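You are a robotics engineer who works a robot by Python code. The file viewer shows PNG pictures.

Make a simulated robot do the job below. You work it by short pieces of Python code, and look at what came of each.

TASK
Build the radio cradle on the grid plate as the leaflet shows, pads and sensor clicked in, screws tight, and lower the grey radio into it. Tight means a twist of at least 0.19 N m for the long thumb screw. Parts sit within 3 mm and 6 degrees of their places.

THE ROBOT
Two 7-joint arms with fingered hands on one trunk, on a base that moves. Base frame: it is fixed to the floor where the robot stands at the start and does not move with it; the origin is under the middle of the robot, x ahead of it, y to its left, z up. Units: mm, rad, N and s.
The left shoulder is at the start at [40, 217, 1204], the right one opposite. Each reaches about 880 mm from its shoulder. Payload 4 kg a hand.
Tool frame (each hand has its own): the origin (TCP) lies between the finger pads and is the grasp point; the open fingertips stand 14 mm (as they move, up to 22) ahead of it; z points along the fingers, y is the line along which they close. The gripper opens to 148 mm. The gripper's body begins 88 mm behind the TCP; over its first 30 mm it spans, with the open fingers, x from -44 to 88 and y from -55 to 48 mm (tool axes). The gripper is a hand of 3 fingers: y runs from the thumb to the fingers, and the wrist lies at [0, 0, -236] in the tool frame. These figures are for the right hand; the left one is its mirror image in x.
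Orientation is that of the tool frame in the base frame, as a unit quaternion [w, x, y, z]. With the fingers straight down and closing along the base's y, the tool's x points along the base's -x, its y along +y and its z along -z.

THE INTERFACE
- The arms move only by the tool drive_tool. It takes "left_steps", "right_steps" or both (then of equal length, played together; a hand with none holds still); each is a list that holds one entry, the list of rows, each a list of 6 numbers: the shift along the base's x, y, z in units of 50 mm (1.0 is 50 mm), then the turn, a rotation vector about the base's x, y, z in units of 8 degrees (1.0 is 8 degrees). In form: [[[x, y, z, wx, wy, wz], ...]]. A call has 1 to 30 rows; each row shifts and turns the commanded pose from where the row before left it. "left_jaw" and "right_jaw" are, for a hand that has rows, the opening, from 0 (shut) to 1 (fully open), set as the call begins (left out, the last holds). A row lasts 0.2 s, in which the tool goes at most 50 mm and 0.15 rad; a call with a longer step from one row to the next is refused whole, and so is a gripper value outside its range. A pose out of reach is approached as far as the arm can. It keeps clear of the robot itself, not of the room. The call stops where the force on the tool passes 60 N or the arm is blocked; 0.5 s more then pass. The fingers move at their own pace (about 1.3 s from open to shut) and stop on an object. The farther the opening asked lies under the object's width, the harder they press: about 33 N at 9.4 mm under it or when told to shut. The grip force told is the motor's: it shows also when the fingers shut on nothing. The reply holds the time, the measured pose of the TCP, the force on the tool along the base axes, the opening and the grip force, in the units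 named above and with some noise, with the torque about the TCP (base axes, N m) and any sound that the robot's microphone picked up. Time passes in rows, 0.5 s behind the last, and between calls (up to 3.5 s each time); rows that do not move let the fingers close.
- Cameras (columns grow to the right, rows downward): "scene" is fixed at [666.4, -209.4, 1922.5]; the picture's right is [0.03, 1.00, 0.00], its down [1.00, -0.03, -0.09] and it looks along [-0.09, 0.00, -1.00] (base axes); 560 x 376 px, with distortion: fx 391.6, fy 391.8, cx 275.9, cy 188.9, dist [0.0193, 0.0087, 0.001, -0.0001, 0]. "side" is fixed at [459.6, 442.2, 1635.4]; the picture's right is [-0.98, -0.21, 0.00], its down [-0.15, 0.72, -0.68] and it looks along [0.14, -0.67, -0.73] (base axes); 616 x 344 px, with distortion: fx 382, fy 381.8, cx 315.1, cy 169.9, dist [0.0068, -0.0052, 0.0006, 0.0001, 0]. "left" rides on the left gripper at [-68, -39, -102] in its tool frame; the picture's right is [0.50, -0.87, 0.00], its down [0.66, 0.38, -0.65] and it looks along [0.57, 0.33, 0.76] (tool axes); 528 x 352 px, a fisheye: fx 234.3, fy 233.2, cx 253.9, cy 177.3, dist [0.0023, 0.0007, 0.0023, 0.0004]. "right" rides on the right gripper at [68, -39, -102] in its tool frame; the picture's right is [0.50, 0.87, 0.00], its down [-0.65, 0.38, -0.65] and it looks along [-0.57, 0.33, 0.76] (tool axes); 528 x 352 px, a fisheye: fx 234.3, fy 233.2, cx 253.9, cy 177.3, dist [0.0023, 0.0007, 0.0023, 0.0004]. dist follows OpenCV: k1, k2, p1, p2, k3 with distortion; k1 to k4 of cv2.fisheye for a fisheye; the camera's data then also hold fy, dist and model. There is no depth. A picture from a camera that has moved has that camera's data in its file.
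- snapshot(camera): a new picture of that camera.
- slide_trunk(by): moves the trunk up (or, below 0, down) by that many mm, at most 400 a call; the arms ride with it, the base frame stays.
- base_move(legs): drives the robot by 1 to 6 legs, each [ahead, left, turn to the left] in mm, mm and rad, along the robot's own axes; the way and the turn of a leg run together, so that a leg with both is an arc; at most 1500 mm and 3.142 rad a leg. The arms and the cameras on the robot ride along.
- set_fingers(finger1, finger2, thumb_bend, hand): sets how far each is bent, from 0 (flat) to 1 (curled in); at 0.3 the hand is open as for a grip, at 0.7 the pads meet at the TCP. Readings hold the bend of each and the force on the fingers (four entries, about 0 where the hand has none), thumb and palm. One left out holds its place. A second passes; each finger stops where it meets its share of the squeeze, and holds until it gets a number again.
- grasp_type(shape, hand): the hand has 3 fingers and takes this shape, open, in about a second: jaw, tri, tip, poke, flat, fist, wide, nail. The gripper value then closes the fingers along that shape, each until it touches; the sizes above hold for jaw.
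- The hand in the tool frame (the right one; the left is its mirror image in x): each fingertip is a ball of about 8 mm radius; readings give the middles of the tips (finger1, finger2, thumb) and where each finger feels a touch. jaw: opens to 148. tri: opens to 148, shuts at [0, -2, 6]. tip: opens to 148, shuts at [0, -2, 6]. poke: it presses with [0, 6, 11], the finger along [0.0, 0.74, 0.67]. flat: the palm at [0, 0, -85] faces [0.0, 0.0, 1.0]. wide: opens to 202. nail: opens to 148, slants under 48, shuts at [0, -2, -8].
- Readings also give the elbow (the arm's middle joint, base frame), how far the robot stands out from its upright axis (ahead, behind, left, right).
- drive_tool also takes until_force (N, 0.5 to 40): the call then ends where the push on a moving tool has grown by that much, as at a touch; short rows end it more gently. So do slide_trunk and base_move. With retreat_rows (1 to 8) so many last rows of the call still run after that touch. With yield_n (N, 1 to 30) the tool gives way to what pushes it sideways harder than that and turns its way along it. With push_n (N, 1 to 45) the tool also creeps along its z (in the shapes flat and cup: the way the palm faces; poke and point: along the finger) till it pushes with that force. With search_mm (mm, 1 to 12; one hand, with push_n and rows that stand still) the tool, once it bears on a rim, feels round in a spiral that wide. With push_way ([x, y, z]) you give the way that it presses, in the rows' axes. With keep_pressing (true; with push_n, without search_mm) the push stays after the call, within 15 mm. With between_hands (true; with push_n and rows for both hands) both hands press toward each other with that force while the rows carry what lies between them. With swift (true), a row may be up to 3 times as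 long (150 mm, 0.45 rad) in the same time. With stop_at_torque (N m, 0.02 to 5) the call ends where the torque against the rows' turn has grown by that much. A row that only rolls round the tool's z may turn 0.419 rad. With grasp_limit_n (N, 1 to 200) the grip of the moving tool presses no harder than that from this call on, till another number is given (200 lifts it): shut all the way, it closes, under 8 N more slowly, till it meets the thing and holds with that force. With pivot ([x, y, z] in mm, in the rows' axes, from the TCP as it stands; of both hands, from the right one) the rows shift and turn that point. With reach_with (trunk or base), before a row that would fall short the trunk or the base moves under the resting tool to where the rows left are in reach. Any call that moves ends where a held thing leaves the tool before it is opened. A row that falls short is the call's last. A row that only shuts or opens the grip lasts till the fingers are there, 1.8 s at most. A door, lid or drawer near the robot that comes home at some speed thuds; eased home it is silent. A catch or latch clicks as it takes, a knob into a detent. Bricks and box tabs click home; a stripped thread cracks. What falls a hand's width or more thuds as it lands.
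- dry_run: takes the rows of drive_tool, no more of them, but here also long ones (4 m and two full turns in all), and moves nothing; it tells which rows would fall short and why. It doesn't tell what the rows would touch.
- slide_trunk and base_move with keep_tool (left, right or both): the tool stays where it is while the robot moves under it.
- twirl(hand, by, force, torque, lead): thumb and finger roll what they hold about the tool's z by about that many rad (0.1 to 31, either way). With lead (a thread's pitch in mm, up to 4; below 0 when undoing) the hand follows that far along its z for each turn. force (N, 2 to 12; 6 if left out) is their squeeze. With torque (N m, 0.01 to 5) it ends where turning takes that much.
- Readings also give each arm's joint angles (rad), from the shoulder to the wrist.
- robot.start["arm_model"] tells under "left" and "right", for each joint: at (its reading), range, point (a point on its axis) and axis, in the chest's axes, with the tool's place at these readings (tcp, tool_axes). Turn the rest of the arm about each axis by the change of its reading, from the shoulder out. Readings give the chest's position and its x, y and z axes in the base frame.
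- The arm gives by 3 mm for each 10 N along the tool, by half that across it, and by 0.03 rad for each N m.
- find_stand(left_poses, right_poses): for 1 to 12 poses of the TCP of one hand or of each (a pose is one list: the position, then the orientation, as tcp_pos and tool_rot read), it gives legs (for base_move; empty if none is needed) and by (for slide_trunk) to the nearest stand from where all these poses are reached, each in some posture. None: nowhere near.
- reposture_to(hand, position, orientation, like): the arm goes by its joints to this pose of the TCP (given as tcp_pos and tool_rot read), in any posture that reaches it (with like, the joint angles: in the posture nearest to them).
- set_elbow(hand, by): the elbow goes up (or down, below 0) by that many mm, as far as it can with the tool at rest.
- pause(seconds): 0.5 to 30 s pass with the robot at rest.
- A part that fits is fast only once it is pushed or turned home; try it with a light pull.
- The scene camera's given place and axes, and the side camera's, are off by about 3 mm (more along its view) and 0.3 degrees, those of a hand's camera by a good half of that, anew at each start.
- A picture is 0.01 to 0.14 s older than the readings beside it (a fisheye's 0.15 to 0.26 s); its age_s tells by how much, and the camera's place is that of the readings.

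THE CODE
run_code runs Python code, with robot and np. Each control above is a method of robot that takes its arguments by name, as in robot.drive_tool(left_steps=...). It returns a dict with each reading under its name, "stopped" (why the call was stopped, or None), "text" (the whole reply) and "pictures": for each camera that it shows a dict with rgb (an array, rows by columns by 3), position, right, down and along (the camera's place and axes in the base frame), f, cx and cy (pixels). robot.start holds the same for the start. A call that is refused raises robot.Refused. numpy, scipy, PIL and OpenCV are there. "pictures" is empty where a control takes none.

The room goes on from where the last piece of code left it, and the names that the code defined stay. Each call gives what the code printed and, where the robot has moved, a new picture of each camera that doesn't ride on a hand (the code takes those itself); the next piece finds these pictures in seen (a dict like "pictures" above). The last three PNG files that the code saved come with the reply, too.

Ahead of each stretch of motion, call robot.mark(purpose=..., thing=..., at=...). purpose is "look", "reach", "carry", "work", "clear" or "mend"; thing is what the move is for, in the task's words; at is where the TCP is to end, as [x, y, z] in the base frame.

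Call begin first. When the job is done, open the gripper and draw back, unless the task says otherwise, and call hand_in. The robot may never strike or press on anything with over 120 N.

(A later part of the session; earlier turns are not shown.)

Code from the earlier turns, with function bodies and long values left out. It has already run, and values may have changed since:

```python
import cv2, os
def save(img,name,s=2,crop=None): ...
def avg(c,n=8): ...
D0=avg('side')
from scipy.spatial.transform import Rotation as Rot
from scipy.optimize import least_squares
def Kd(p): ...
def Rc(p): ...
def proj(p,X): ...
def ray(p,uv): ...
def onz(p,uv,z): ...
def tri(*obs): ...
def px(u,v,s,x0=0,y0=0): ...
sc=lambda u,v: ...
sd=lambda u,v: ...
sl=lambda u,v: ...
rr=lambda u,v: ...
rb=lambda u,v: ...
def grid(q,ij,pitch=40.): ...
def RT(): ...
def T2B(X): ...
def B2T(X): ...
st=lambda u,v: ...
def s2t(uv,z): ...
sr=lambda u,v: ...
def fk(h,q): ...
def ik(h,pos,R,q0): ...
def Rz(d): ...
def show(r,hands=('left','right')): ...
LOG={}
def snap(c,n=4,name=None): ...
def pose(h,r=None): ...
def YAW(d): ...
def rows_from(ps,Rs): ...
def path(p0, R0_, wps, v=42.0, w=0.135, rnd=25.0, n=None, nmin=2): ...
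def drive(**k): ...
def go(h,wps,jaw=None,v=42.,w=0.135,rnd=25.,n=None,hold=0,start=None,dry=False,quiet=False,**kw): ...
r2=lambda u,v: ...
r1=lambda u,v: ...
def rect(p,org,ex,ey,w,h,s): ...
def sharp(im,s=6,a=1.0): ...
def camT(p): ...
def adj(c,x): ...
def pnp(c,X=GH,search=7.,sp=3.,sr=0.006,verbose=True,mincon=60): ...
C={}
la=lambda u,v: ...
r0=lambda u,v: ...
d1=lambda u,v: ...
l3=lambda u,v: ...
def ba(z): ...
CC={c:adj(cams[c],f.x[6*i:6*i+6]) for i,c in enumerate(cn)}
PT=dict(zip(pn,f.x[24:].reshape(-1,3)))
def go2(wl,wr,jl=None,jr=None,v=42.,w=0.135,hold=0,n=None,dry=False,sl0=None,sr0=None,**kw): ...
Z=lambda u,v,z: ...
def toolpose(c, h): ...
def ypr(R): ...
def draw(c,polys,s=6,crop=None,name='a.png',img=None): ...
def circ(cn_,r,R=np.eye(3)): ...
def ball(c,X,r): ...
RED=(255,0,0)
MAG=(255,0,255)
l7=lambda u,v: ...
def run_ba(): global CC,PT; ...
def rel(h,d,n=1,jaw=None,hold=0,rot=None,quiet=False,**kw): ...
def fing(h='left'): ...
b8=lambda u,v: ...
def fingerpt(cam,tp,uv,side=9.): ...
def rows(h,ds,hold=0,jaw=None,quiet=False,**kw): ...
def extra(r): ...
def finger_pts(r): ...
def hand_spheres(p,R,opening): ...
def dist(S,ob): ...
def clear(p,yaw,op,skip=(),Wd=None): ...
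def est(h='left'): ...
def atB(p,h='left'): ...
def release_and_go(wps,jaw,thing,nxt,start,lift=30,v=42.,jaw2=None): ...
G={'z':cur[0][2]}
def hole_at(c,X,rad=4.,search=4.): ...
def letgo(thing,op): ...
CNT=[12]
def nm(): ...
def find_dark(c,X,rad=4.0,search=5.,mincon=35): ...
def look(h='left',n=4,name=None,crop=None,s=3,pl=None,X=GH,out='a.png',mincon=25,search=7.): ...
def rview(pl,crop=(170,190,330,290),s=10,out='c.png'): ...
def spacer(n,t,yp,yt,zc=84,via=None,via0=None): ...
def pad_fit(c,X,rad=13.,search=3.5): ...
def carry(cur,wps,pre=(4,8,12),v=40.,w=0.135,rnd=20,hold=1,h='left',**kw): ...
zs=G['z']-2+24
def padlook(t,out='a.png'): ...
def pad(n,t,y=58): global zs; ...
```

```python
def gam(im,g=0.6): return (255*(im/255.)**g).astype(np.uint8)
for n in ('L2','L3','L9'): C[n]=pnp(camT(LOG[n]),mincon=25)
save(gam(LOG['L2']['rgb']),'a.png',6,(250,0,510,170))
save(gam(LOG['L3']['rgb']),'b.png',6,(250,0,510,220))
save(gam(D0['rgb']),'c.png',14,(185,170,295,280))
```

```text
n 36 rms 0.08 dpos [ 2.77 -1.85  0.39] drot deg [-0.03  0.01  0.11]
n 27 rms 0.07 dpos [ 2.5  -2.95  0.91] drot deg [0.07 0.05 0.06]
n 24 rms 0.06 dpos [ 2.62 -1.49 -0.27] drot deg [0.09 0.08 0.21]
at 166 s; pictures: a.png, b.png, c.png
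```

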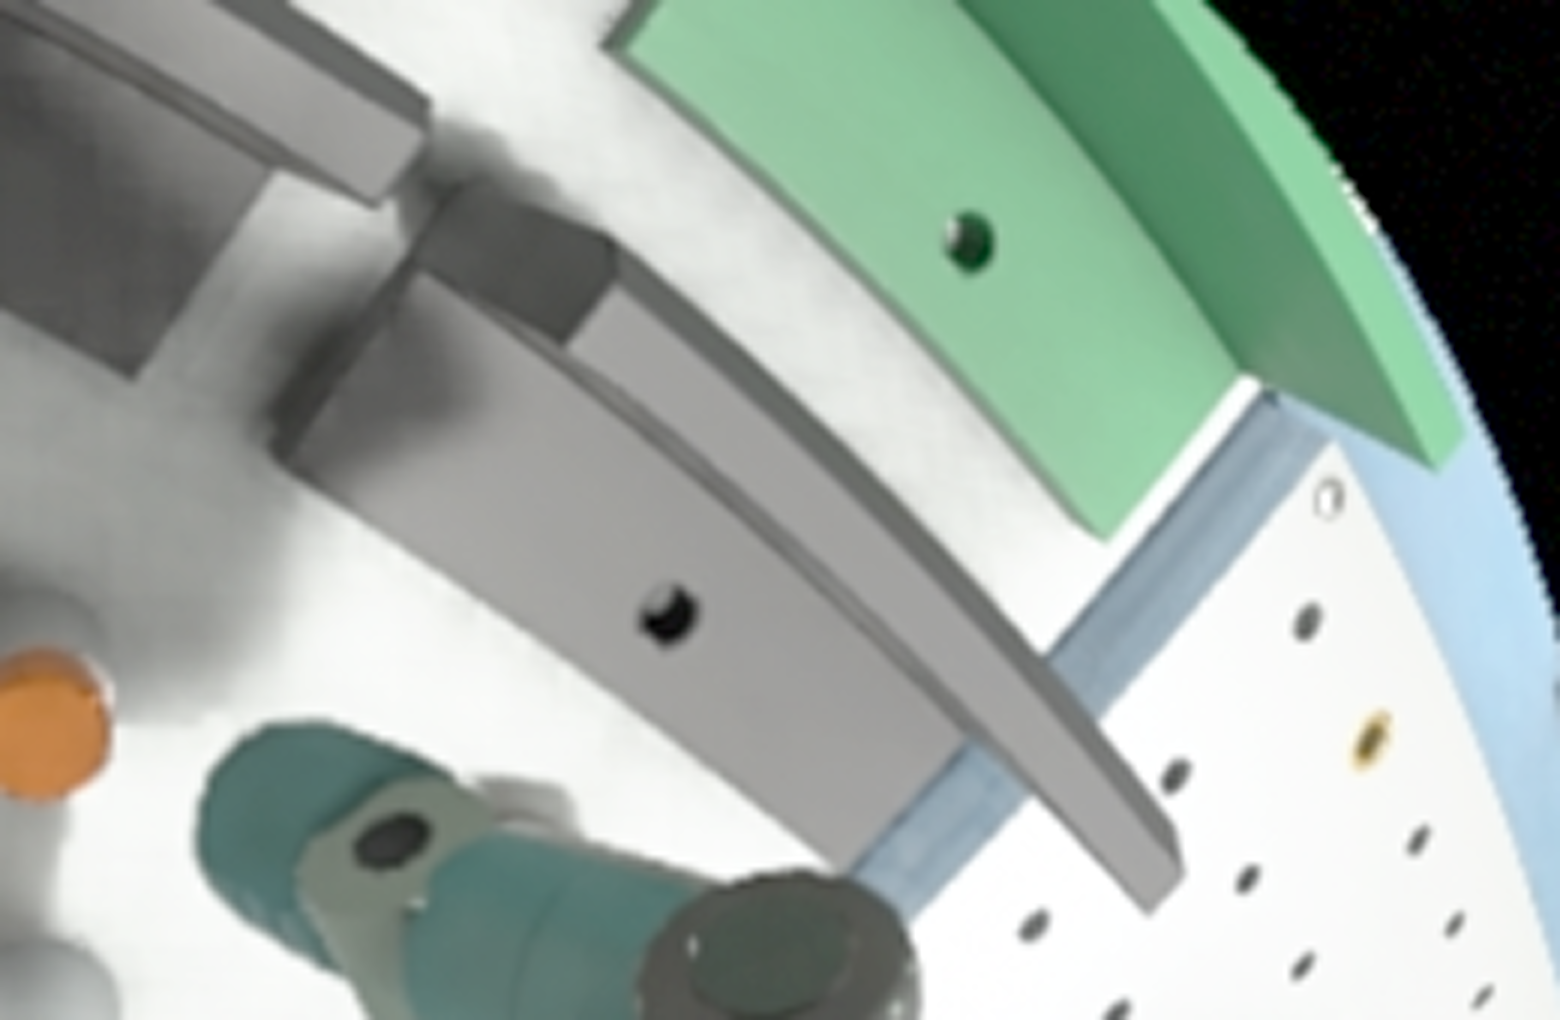

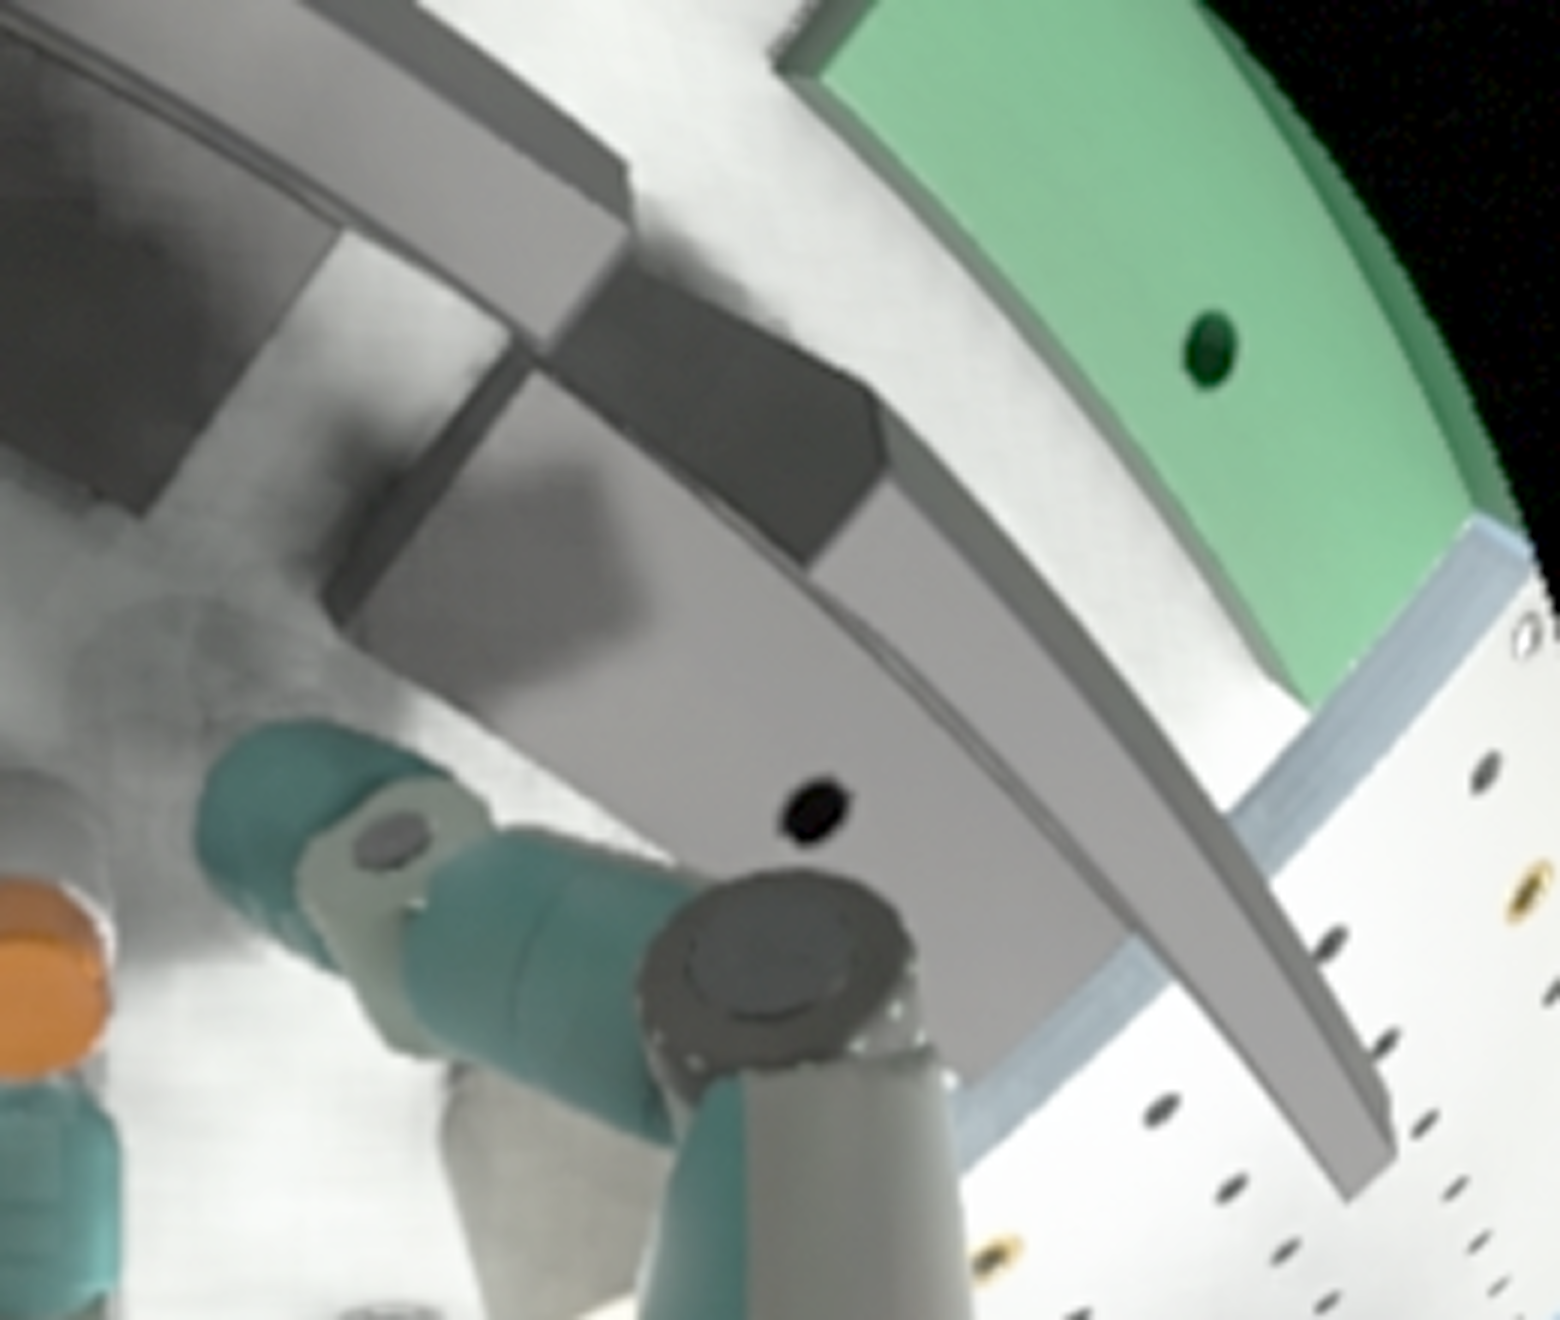

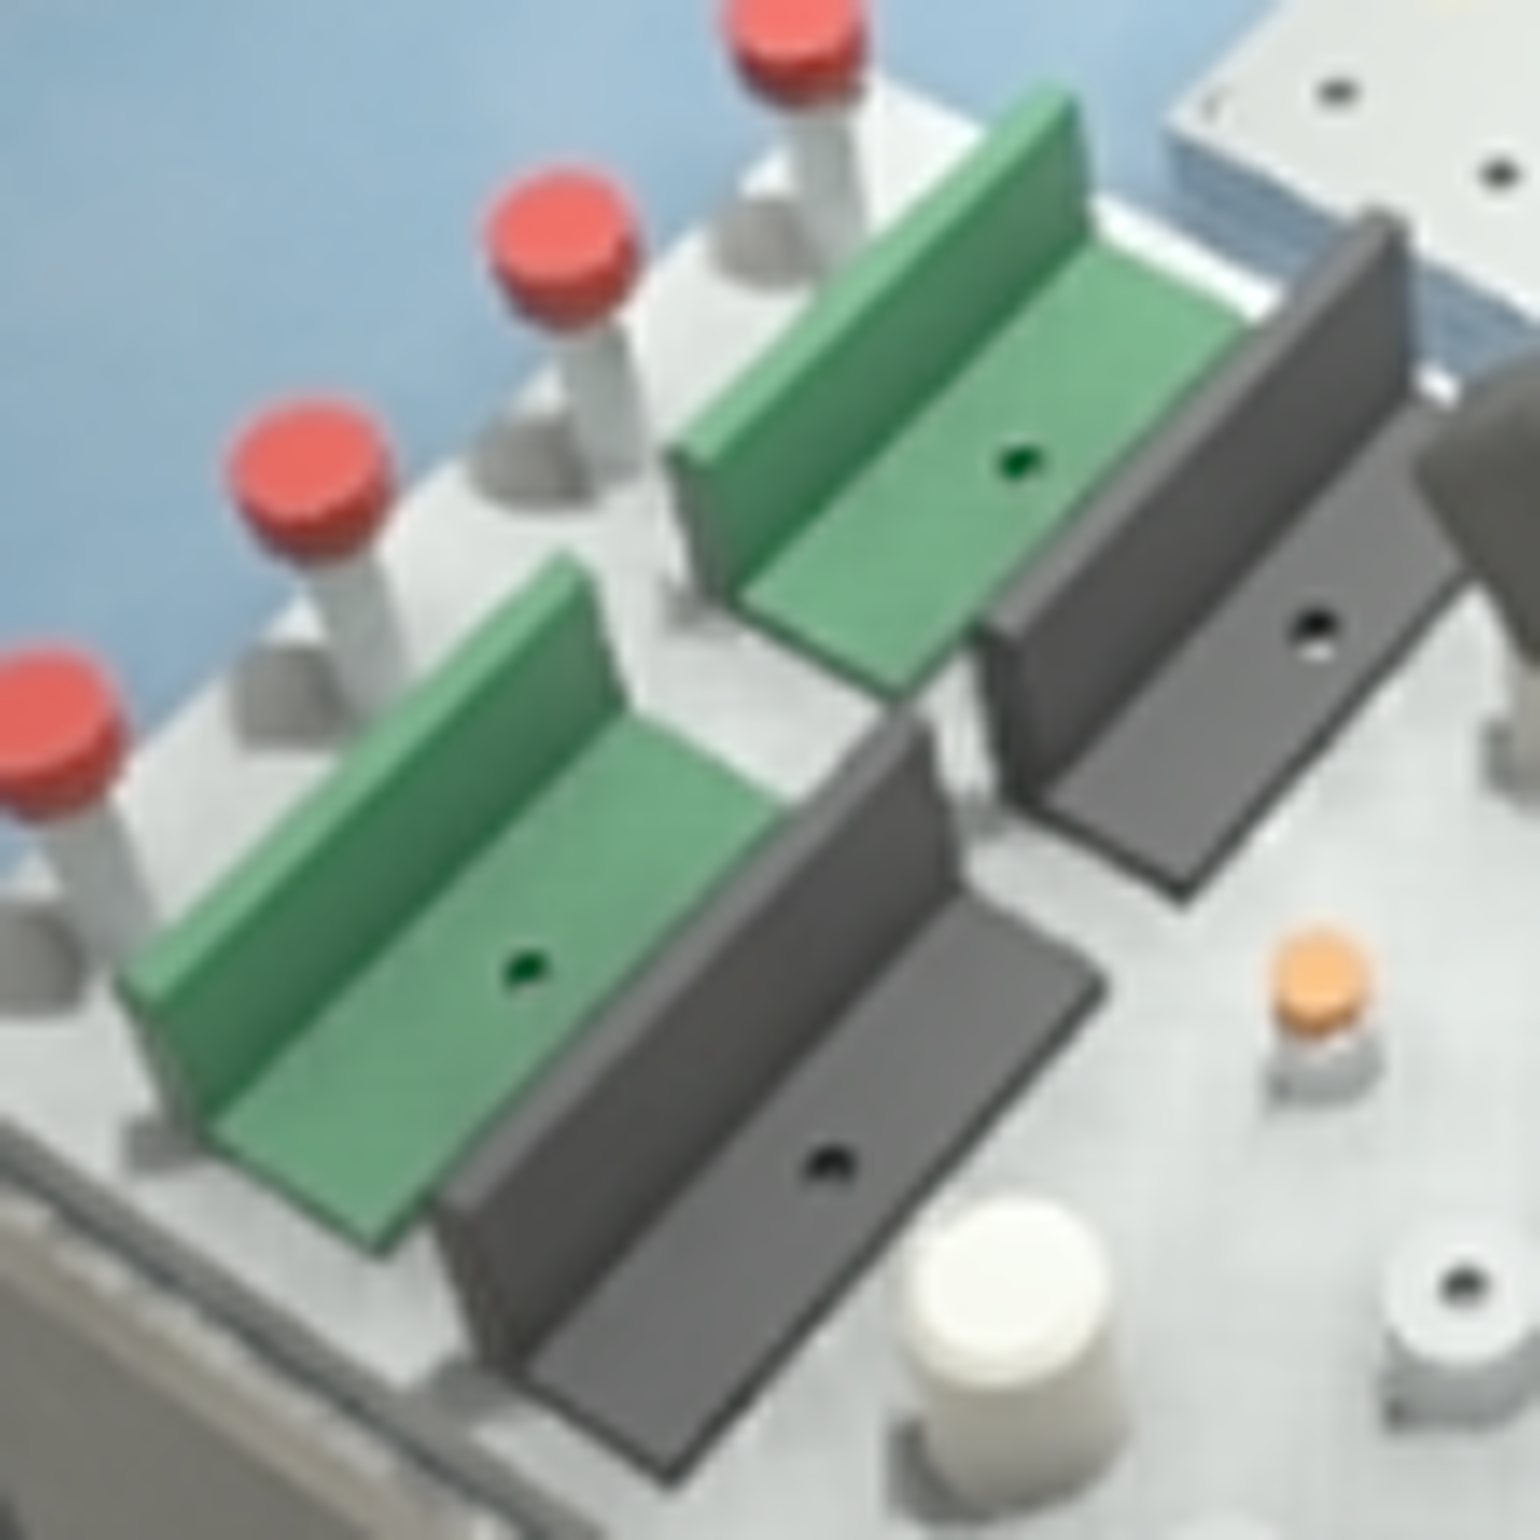

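```python
a6=lambda u,v:px(u,v,6,250,0); c14=lambda u,v:px(u,v,14,185,170); l9=lambda u,v:px(u,v,4,60,20)
A_,B_,D_=C['L2'],C['L3'],CC['D']
for n,ob in {
'flange top corner':[(A_,a6(285,462)),(B_,a6(345,632)),(D_,c14(1183,882)),(C['L9'],l9(1231,113))],
'flange bot corner':[(A_,a6(272,440)),(B_,a6(322,598)),(C['L9'],l9(1211,99))],
'inner corner':[(A_,a6(420,270)),(B_,a6(533,372)),(D_,c14(1042,800)),(C['L9'],l9(1386,53))],
'wall top near':[(A_,a6(565,347)),(B_,a6(806,572)),(D_,c14(1012,640))],
'wall top far':[(A_,a6(619,283)),(B_,a6(890,470))],
'chamfer bottom':[(A_,a6(614,238)),(B_,a6(874,388))],
'wall top near other end':[(A_,a6(1150,915)),(B_,a6(1349,1203)),(D_,c14(1408,224))],
'wall top far other end':[(A_,a6(1186,875)),(B_,a6(1398,1155))],
'bk1 wall top near':[(A_,a6(376,207)),(B_,a6(543,352)),(D_,c14(926,722))],
'bk1 wall top far':[(A_,a6(430,133)),(B_,a6(634,233))],
'green flange corner':[(A_,a6(622,52)),(B_,a6(818,78)),(D_,c14(897,688))],
'green flange corner2':[(A_,a6(1105,543)),(B_,a6(1313,712))],
'green inner':[(A_,a6(1245,372)),(B_,a6(1474,512)),(D_,c14(1095,240))],
'green wall top near':[(A_,a6(1435,473)),(D_,c14(1075,97))],
'green hole':[(A_,a6(970,241)),(B_,a6(1210,349)),(D_,c14(1018,462))],
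'black hole':[(A_,a6(668,614)),(B_,a6(815,810)),(D_,c14(1314,630))],
}.items():
    X,e=tri(*ob); print(n,X.round(1),np.array(e))
```

```text
flange top corner [ 24.7 288.3   9.6] [0.52 0.65 0.15 0.6 ]
flange bot corner [ 24.8 289.1   2.3] [0.91 0.94 0.36]
inner corner [ 54.4 289.8  12.3] [0.24 0.54 0.17 0.73]
wall top near [ 55.2 289.   58.5] [0.53 1.48 0.32]
wall top far [ 63.2 288.3  58.2] [0.12 0.18]
chamfer bottom [ 67.  288.9  52.6] [0.19 0.29]
wall top near other end [ 55.2 178.7  59.9] [0.96 0.84 0.55]
wall top far other end [ 63.2 178.4  60.1] [0.09 0.1 ]
bk1 wall top near [ 55.5 310.2  59.4] [0.98 1.72 0.41]
bk1 wall top far [ 63.4 309.5  58.7] [0.31 0.51]
green flange corner [ 92.  285.2  11. ] [0.32 0.61 0.04]
green flange corner2 [ 92.  184.4  13.6] [0.11 0.13]
green inner [127.6 185.1  14. ] [1.04 0.32 0.29]
green wall top near [127.4 184.8  53.8] [0.34 0.11]
green hole [105.8 234.3  12.4] [0.21 0.06 0.08]
black hole [ 38.  233.6  11. ] [0.1  0.47 0.15]
at 166 s; pictures: none, as the robot has not moved
```

```python
BK=dict(x0=-13.3,x1=17.,x2=29.,xc=25.2,L=55.2,zf=9.,zt=57.,zc=50.8)
GR=dict(x0=-13.8,x1=21.7,x2=33.7,xc=29.9,L=50.4,zf=10.,zt=52.,zc=45.8)
def bprof(m): return [(m['x0'],0),(m['x0'],m['zf']),(m['x1'],m['zf']),(m['x1'],m['zt']),(m['xc'],m['zt']),(m['x2'],m['zc']),(m['x2'],0)]
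def bedges(m):
    P_=bprof(m); E=[]
    for k,(x,z) in enumerate(P_):
        E.append(((x,-m['L'],z),(x,m['L'],z))); x2,z2=P_[(k+1)%7]
        for s in(-1,1): E.append(((x,s*m['L'],z),(x2,s*m['L'],z2)))
    return np.array(E,float)
def inside(m,X,eps=0.05):
    x,y,z=X[...,0],X[...,1],X[...,2]
    fl=(x>m['x0']+eps)&(x<m['x2']-eps)&(z>eps)&(z<m['zf']-eps)
    wl=(x>m['x1']+eps)&(x<m['x2']-eps)&(z>eps)&(z<m['zt']-eps)&((x-m['xc'])/(m['x2']-m['xc'])+(z-m['zc'])/(m['zt']-m['zc'])<1-0.02)
    return (fl|wl)&(np.abs(y)<m['L']-eps)
def bsamples(m,cam,p,R,step=2.):
    S=[];T_=[];I=[]
    for i,(a,b) in enumerate(bedges(m)):
        L=np.linalg.norm(b-a); n=max(1,int((L-3)/step))
        for s in np.linspace(1.5,L-1.5,n): S.append(a+(b-a)*s/L); T_.append((b-a)/L); I.append(i)
    S=np.array(S); T_=np.array(T_); I=np.array(I); cl=R.T@(cam['position']-p); d=cl-S; d/=np.linalg.norm(d,axis=1)[:,None]
    vis=~inside(m,S[:,None,:]+d[:,None,:]*np.arange(0.6,130,0.5)[None,:,None]).any(1)
    return S[vis],T_[vis],I[vis]
def bpolys(m,cam,p,R,col):
    S,T_,I=bsamples(m,cam,p,R); return [(np.array([s-t*.7,s+t*.7])@R.T+p,col) for s,t in zip(S,T_)]+[(circ(p+R@[0,0,m['zf']],4,R),col)]
c,cur=letgo('pad',36)
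n='bk0'; tg=np.array([PT[n][0]+23-4.7,PT[n][1],82.])
robot.mark(purpose='reach',thing='black bracket',at=atB([*tg[:2],46]))
r=go('left',[(cur[0]+[0,0,55],None),(tg+[0,0,18],YAW(90)),(tg,None)],start=cur,rnd=20,hold=1,jaw=48/148)
pB=np.array([*PT[n][:2],2.])
c,cur=look(name=nm(),out=None)
draw(c,bpolys(BK,c,pB,np.eye(3),RED)+bpolys(GR,c,np.array([*PT['gr0'][:2],2.]),np.eye(3),MAG)+bpolys(BK,c,np.array([*PT['bk1'][:2],2.]),np.eye(3),RED),4,(60,0,460,280),img=gam(c['rgb']))
```

```text
see: n 17 rms 0.1 d [ 0.2 -0.  -0.6] tcp [-40.11  41.    37.27] [58.02 -0.05 -0.08]
t 170.7 stopped: None
left T [ 53.8 235.8 921.9] ypr [89.6  0.  -0.3] F [-0.7 -0.5 -0.5] M [0.   0.02 0.03] w 48.2 g 0.1 q [ 1.41  0.83 -1.49  1.75 -2.28  1.87  0.32]
  see: n 19 rms 0.11 d [-1.   1.5 -0.9] tcp [ 55.13 235.2   82.48] [89.76  0.03 -0.21]
at 171 s; pictures: scene, side, a.png
```

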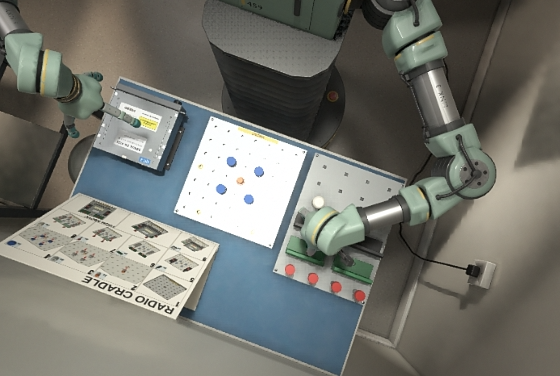

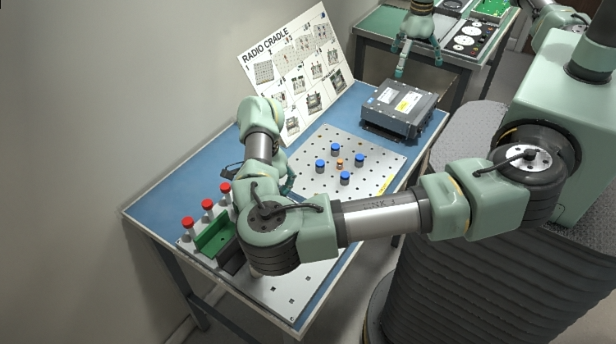

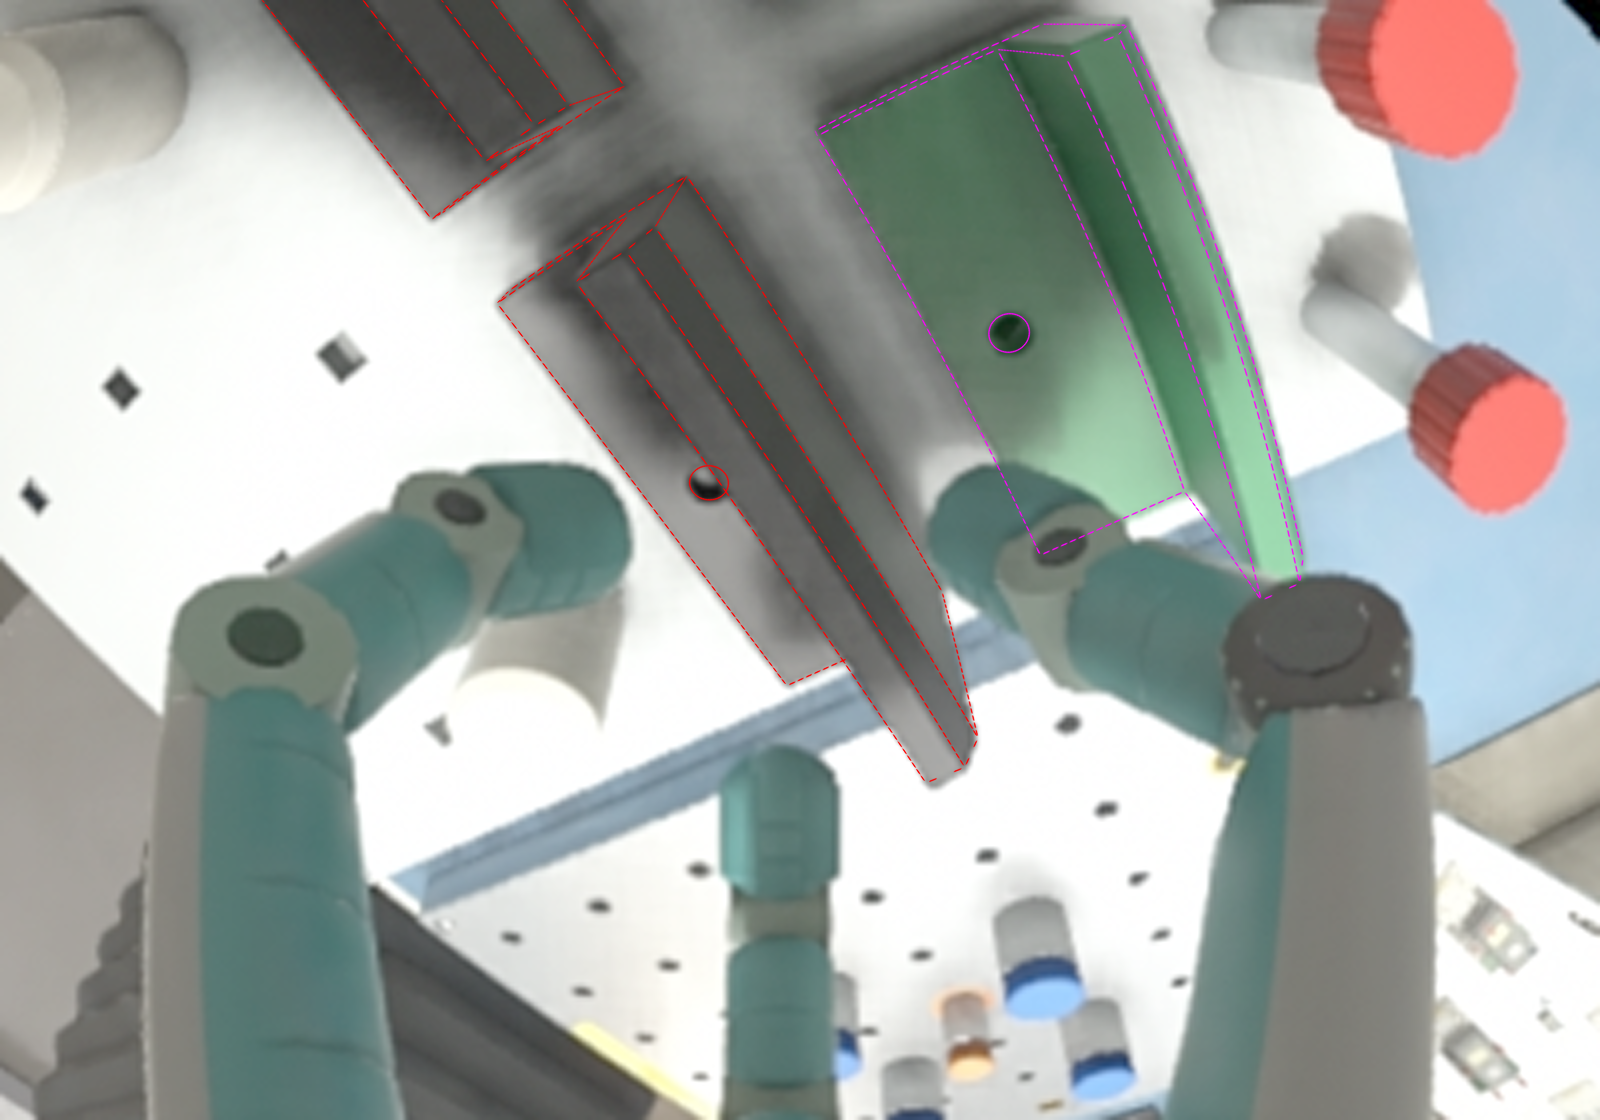

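```python
tg=np.array([PT[n][0]+23-4.7,PT[n][1],45.])
r=go('left',[(tg,YAW(90))],start=cur,v=18,rnd=5); fing(); assert np.linalg.norm(r['left_force'])<3
r=rows('left',[[0,0,0]],hold=1,jaw=0,grasp_limit_n=28)
c,cur=look(name=nm(),out=None)
draw(c,bpolys(BK,c,pB,np.eye(3),RED),5,(110,0,410,300),img=gam(c['rgb']))
```

```text
t 172.1 stopped: None
left T [ 55.6 234.  884.6] ypr [89.6 -0.3  0.4] F [ 0.3  0.2 -0.8] M [ 0.02 -0.    0.02] w 48.2 g 0.0 q [ 1.34  0.8  -1.5   1.72 -2.32  1.81  0.35]
  tips [[-27.4, 16.2, 5.9], [28.2, 16.1, 6.4], [0.4, -32.8, 5.8]] ff [0.0, 0.0, 0.1, 0.0, 0.1, 0.1]
t 174.2 stopped: None
left T [ 55.2 234.4 884.7] ypr [89.6 -0.3  0.4] F [-1.1  0.3  0.6] M [ 0.01 -0.01  0.01] w 15.8 g 3.9 q [ 1.34  0.81 -1.5   1.72 -2.32  1.81  0.35]
   left_mean force : [-0.24, 0.11, 0.06]
   left_touch : [[-10.1, -0.3, 8.2], None, [-0.4, -12.1, 5.1]]
  tips [[-10.6, 6.7, 6.8], [16.2, 8.2, 5.8], [-0.4, -18.0, 5.9]] ff [2.0, 0.0, 0.0, 0.0, 1.1, 0.1]
  see: n 13 rms 0.09 d [-1.   0.  -0.6] tcp [ 56.74 232.6   45.59] [89.85 -0.21  0.47]
at 174 s; pictures: scene, side, a.png
```

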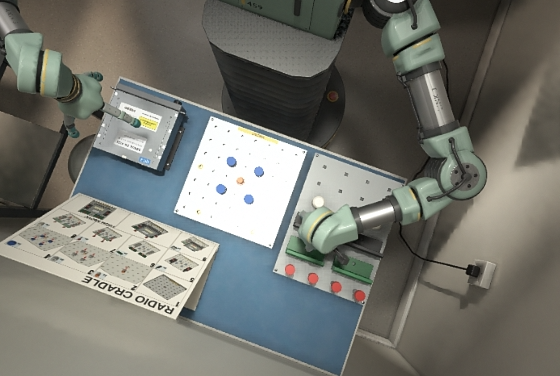

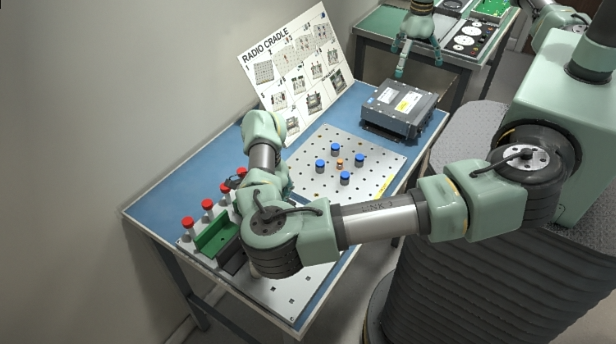

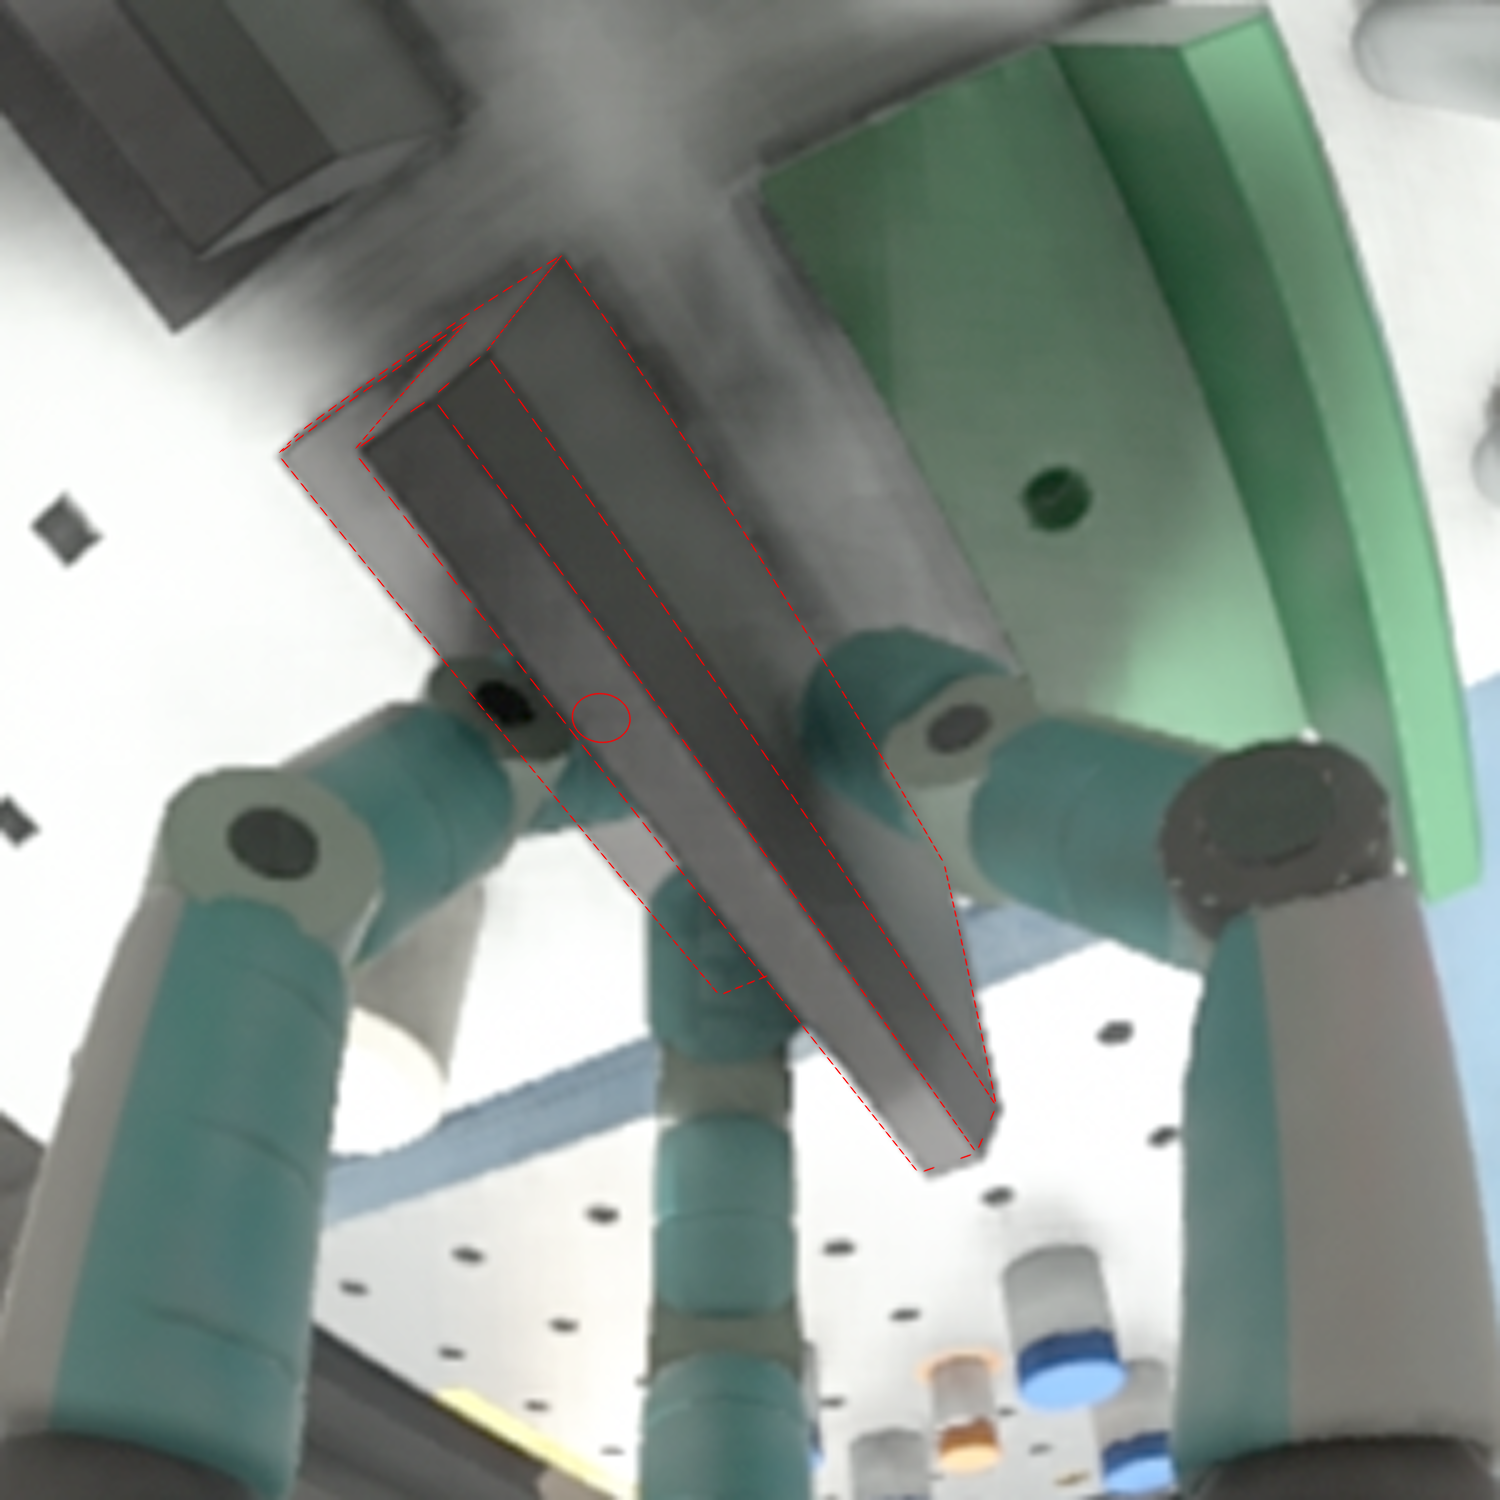

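```python
r=rows('left',[],hold=3); print(r['left_bend'])
```

```text
t 174.9 stopped: None
left T [ 55.4 234.5 884.1] ypr [89.4 -0.3  0.4] F [-0.8  0.2  0.1] M [ 0.05  0.01 -0.07] w 15.4 g 28.1 q [ 1.34  0.8  -1.5   1.72 -2.32  1.81  0.35]
   left_mean force : [-0.06, 0.69, -0.07]
   left_touch : [[-0.6, 2.0, 5.8], None, [-0.1, -10.5, 5.0]]
  tips [[-2.9, 5.9, 5.6], [6.7, 6.0, 1.4], [-0.2, -15.5, 4.8]] ff [26.1, 0.0, 0.0, 0.0, 25.4, 0.0]
[0.71, 0.71, 0.64]
at 175 s; pictures: scene, side
```

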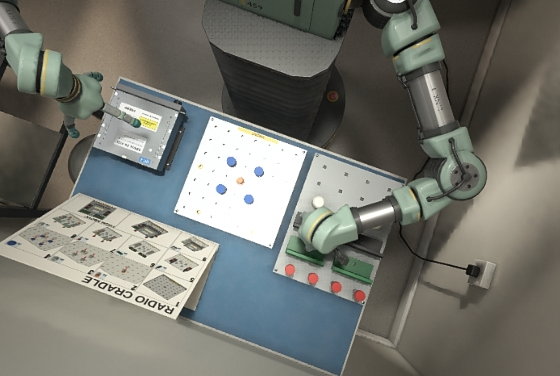

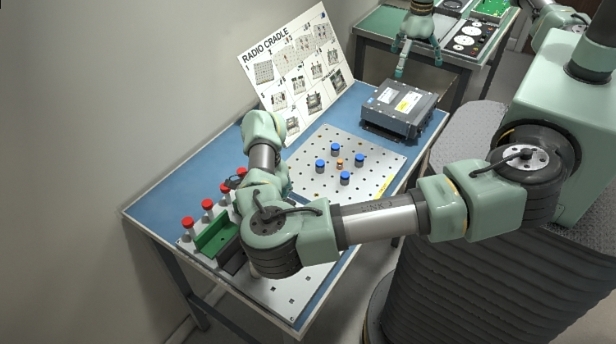

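```python
def finger_mask(c,tp,h='left'):
    im=c['rgb'].astype(float); R_,G_,B_=im[...,0],im[...,1],im[...,2]
    return None
def bfit(m,c,p,R,search=(5,3,2),sig=(3.,0.05),excl=None,verbose=True):
    g=cv2.GaussianBlur(np.sqrt(c['rgb'].astype(np.float32)+4)*16,(0,0),0.4); x=np.zeros(6); ctr=np.array([m['x1']+6,0,35.])
    def P_(x): 
        Rn=Rot.from_rotvec(x[3:]).as_matrix()@R; return p+R@ctr+x[:3]-Rn@ctr,Rn
    for se in search:
        pp,RR=P_(x); S,T_,I=bsamples(m,c,pp,RR,1.5); uv=proj(c,S@RR.T+pp); t_=proj(c,(S+T_*.2)@RR.T+pp)-uv; t_/=np.linalg.norm(t_,axis=1)[:,None]; nn=np.c_[-t_[:,1],t_[:,0]]
        ss=np.arange(-se-1,se+1.01,0.125); prof=0
        for al in(-1,0,1):
            q=(uv[:,None,:]+nn[:,None,:]*ss[None,:,None]+al*t_[:,None,:]).astype(np.float32); prof=prof+cv2.remap(g,q[...,0],q[...,1],cv2.INTER_CUBIC)/3
        gr=np.linalg.norm(prof[:,8:]-prof[:,:-8],axis=2); s2=ss[4:-4]; j=(gr*np.exp(-.5*(s2/(se*0.8))**2)).argmax(1); gm=gr[np.arange(len(j)),j]
        ok=(gm>5)&(j>2)&(j<len(s2)-3)
        if excl is not None: ok&=~excl[np.clip(uv[:,1].round().astype(int),0,351),np.clip(uv[:,0].round().astype(int),0,527)]
        # drop samples with another model edge close by
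        D=np.linalg.norm(uv[:,None]-uv[None],axis=2)+100*(I[:,None]==I[None]); ok&=D.min(1)>2.8
        tg_=uv+nn*s2[j][:,None]; wt=np.clip(gm/15,0.3,1)
        def res(x):
            pp,RR=P_(x); return np.r_[(((proj(c,S[ok]@RR.T+pp)-tg_[ok])*nn[ok]).sum(1))*wt[ok]/0.4,x[:3]/sig[0],x[3:]/sig[1]]
        f=least_squares(res,x,loss='cauchy'); x=f.x
    pp,RR=P_(x)
    if verbose:
        cov=np.linalg.inv(f.jac.T@f.jac)
        print('  fit n',ok.sum(),'inl',(np.abs(f.fun[:-6])<1.5).sum(),'hole',pp.round(2),'ypr',Rot.from_matrix(RR).as_euler('zyx',degrees=True).round(2),'sd',np.sqrt(np.diag(cov))[:3].round(2),np.degrees(np.sqrt(np.diag(cov))[3:]).round(2))
    return pp,RR
EX=np.zeros((352,528),np.uint8)
for poly in ([(420,640),(600,640),(640,800),(520,860),(380,1000),(330,1500),(0,1500),(140,760)],[(790,680),(880,610),(1060,680),(1400,730),(1500,1500),(1160,1500),(1170,1000),(960,920),(800,800)],[(630,880),(700,850),(815,1000),(820,1500),(620,1500)]):
    cv2.fillPoly(EX,[np.array([px(u,v,5,110,0) for u,v in poly]).round().astype(np.int32)],1)
EX=EX.astype(bool)
cprev=C['L%d'%CNT[0]]; bfit(BK,cprev,pB,np.eye(3),excl=EX); bfit(BK,C['L%d'%(CNT[0]-1)],pB,np.eye(3))
c,cur=look(name=nm(),out=None); pp,RR=bfit(BK,c,pB,np.eye(3),excl=EX)
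draw(c,bpolys(BK,c,pp,RR,RED),5,(110,0,410,300),img=gam(c['rgb']))
```

```text
fit n 293 inl 203 hole [ 38.71 234.09   3.63] ypr [ 0.16 -0.09  0.1 ] sd [0.08 0.06 0.21] [0.17 0.06 0.07]
  fit n 394 inl 300 hole [ 38.88 235.39   5.57] ypr [-0.35 -0.07  0.7 ] sd [0.08 0.09 0.28] [0.2  0.06 0.07]
  see: n 11 rms 0.08 d [-1.3  0.8  0.6] tcp [ 57.3  232.62  44.51] [89.74 -0.14  0.42]
  fit n 292 inl 197 hole [ 38.39 233.69   5.3 ] ypr [0.9  1.47 1.27] sd [0.08 0.07 0.21] [0.15 0.06 0.07]
at 175 s; pictures: a.png
```

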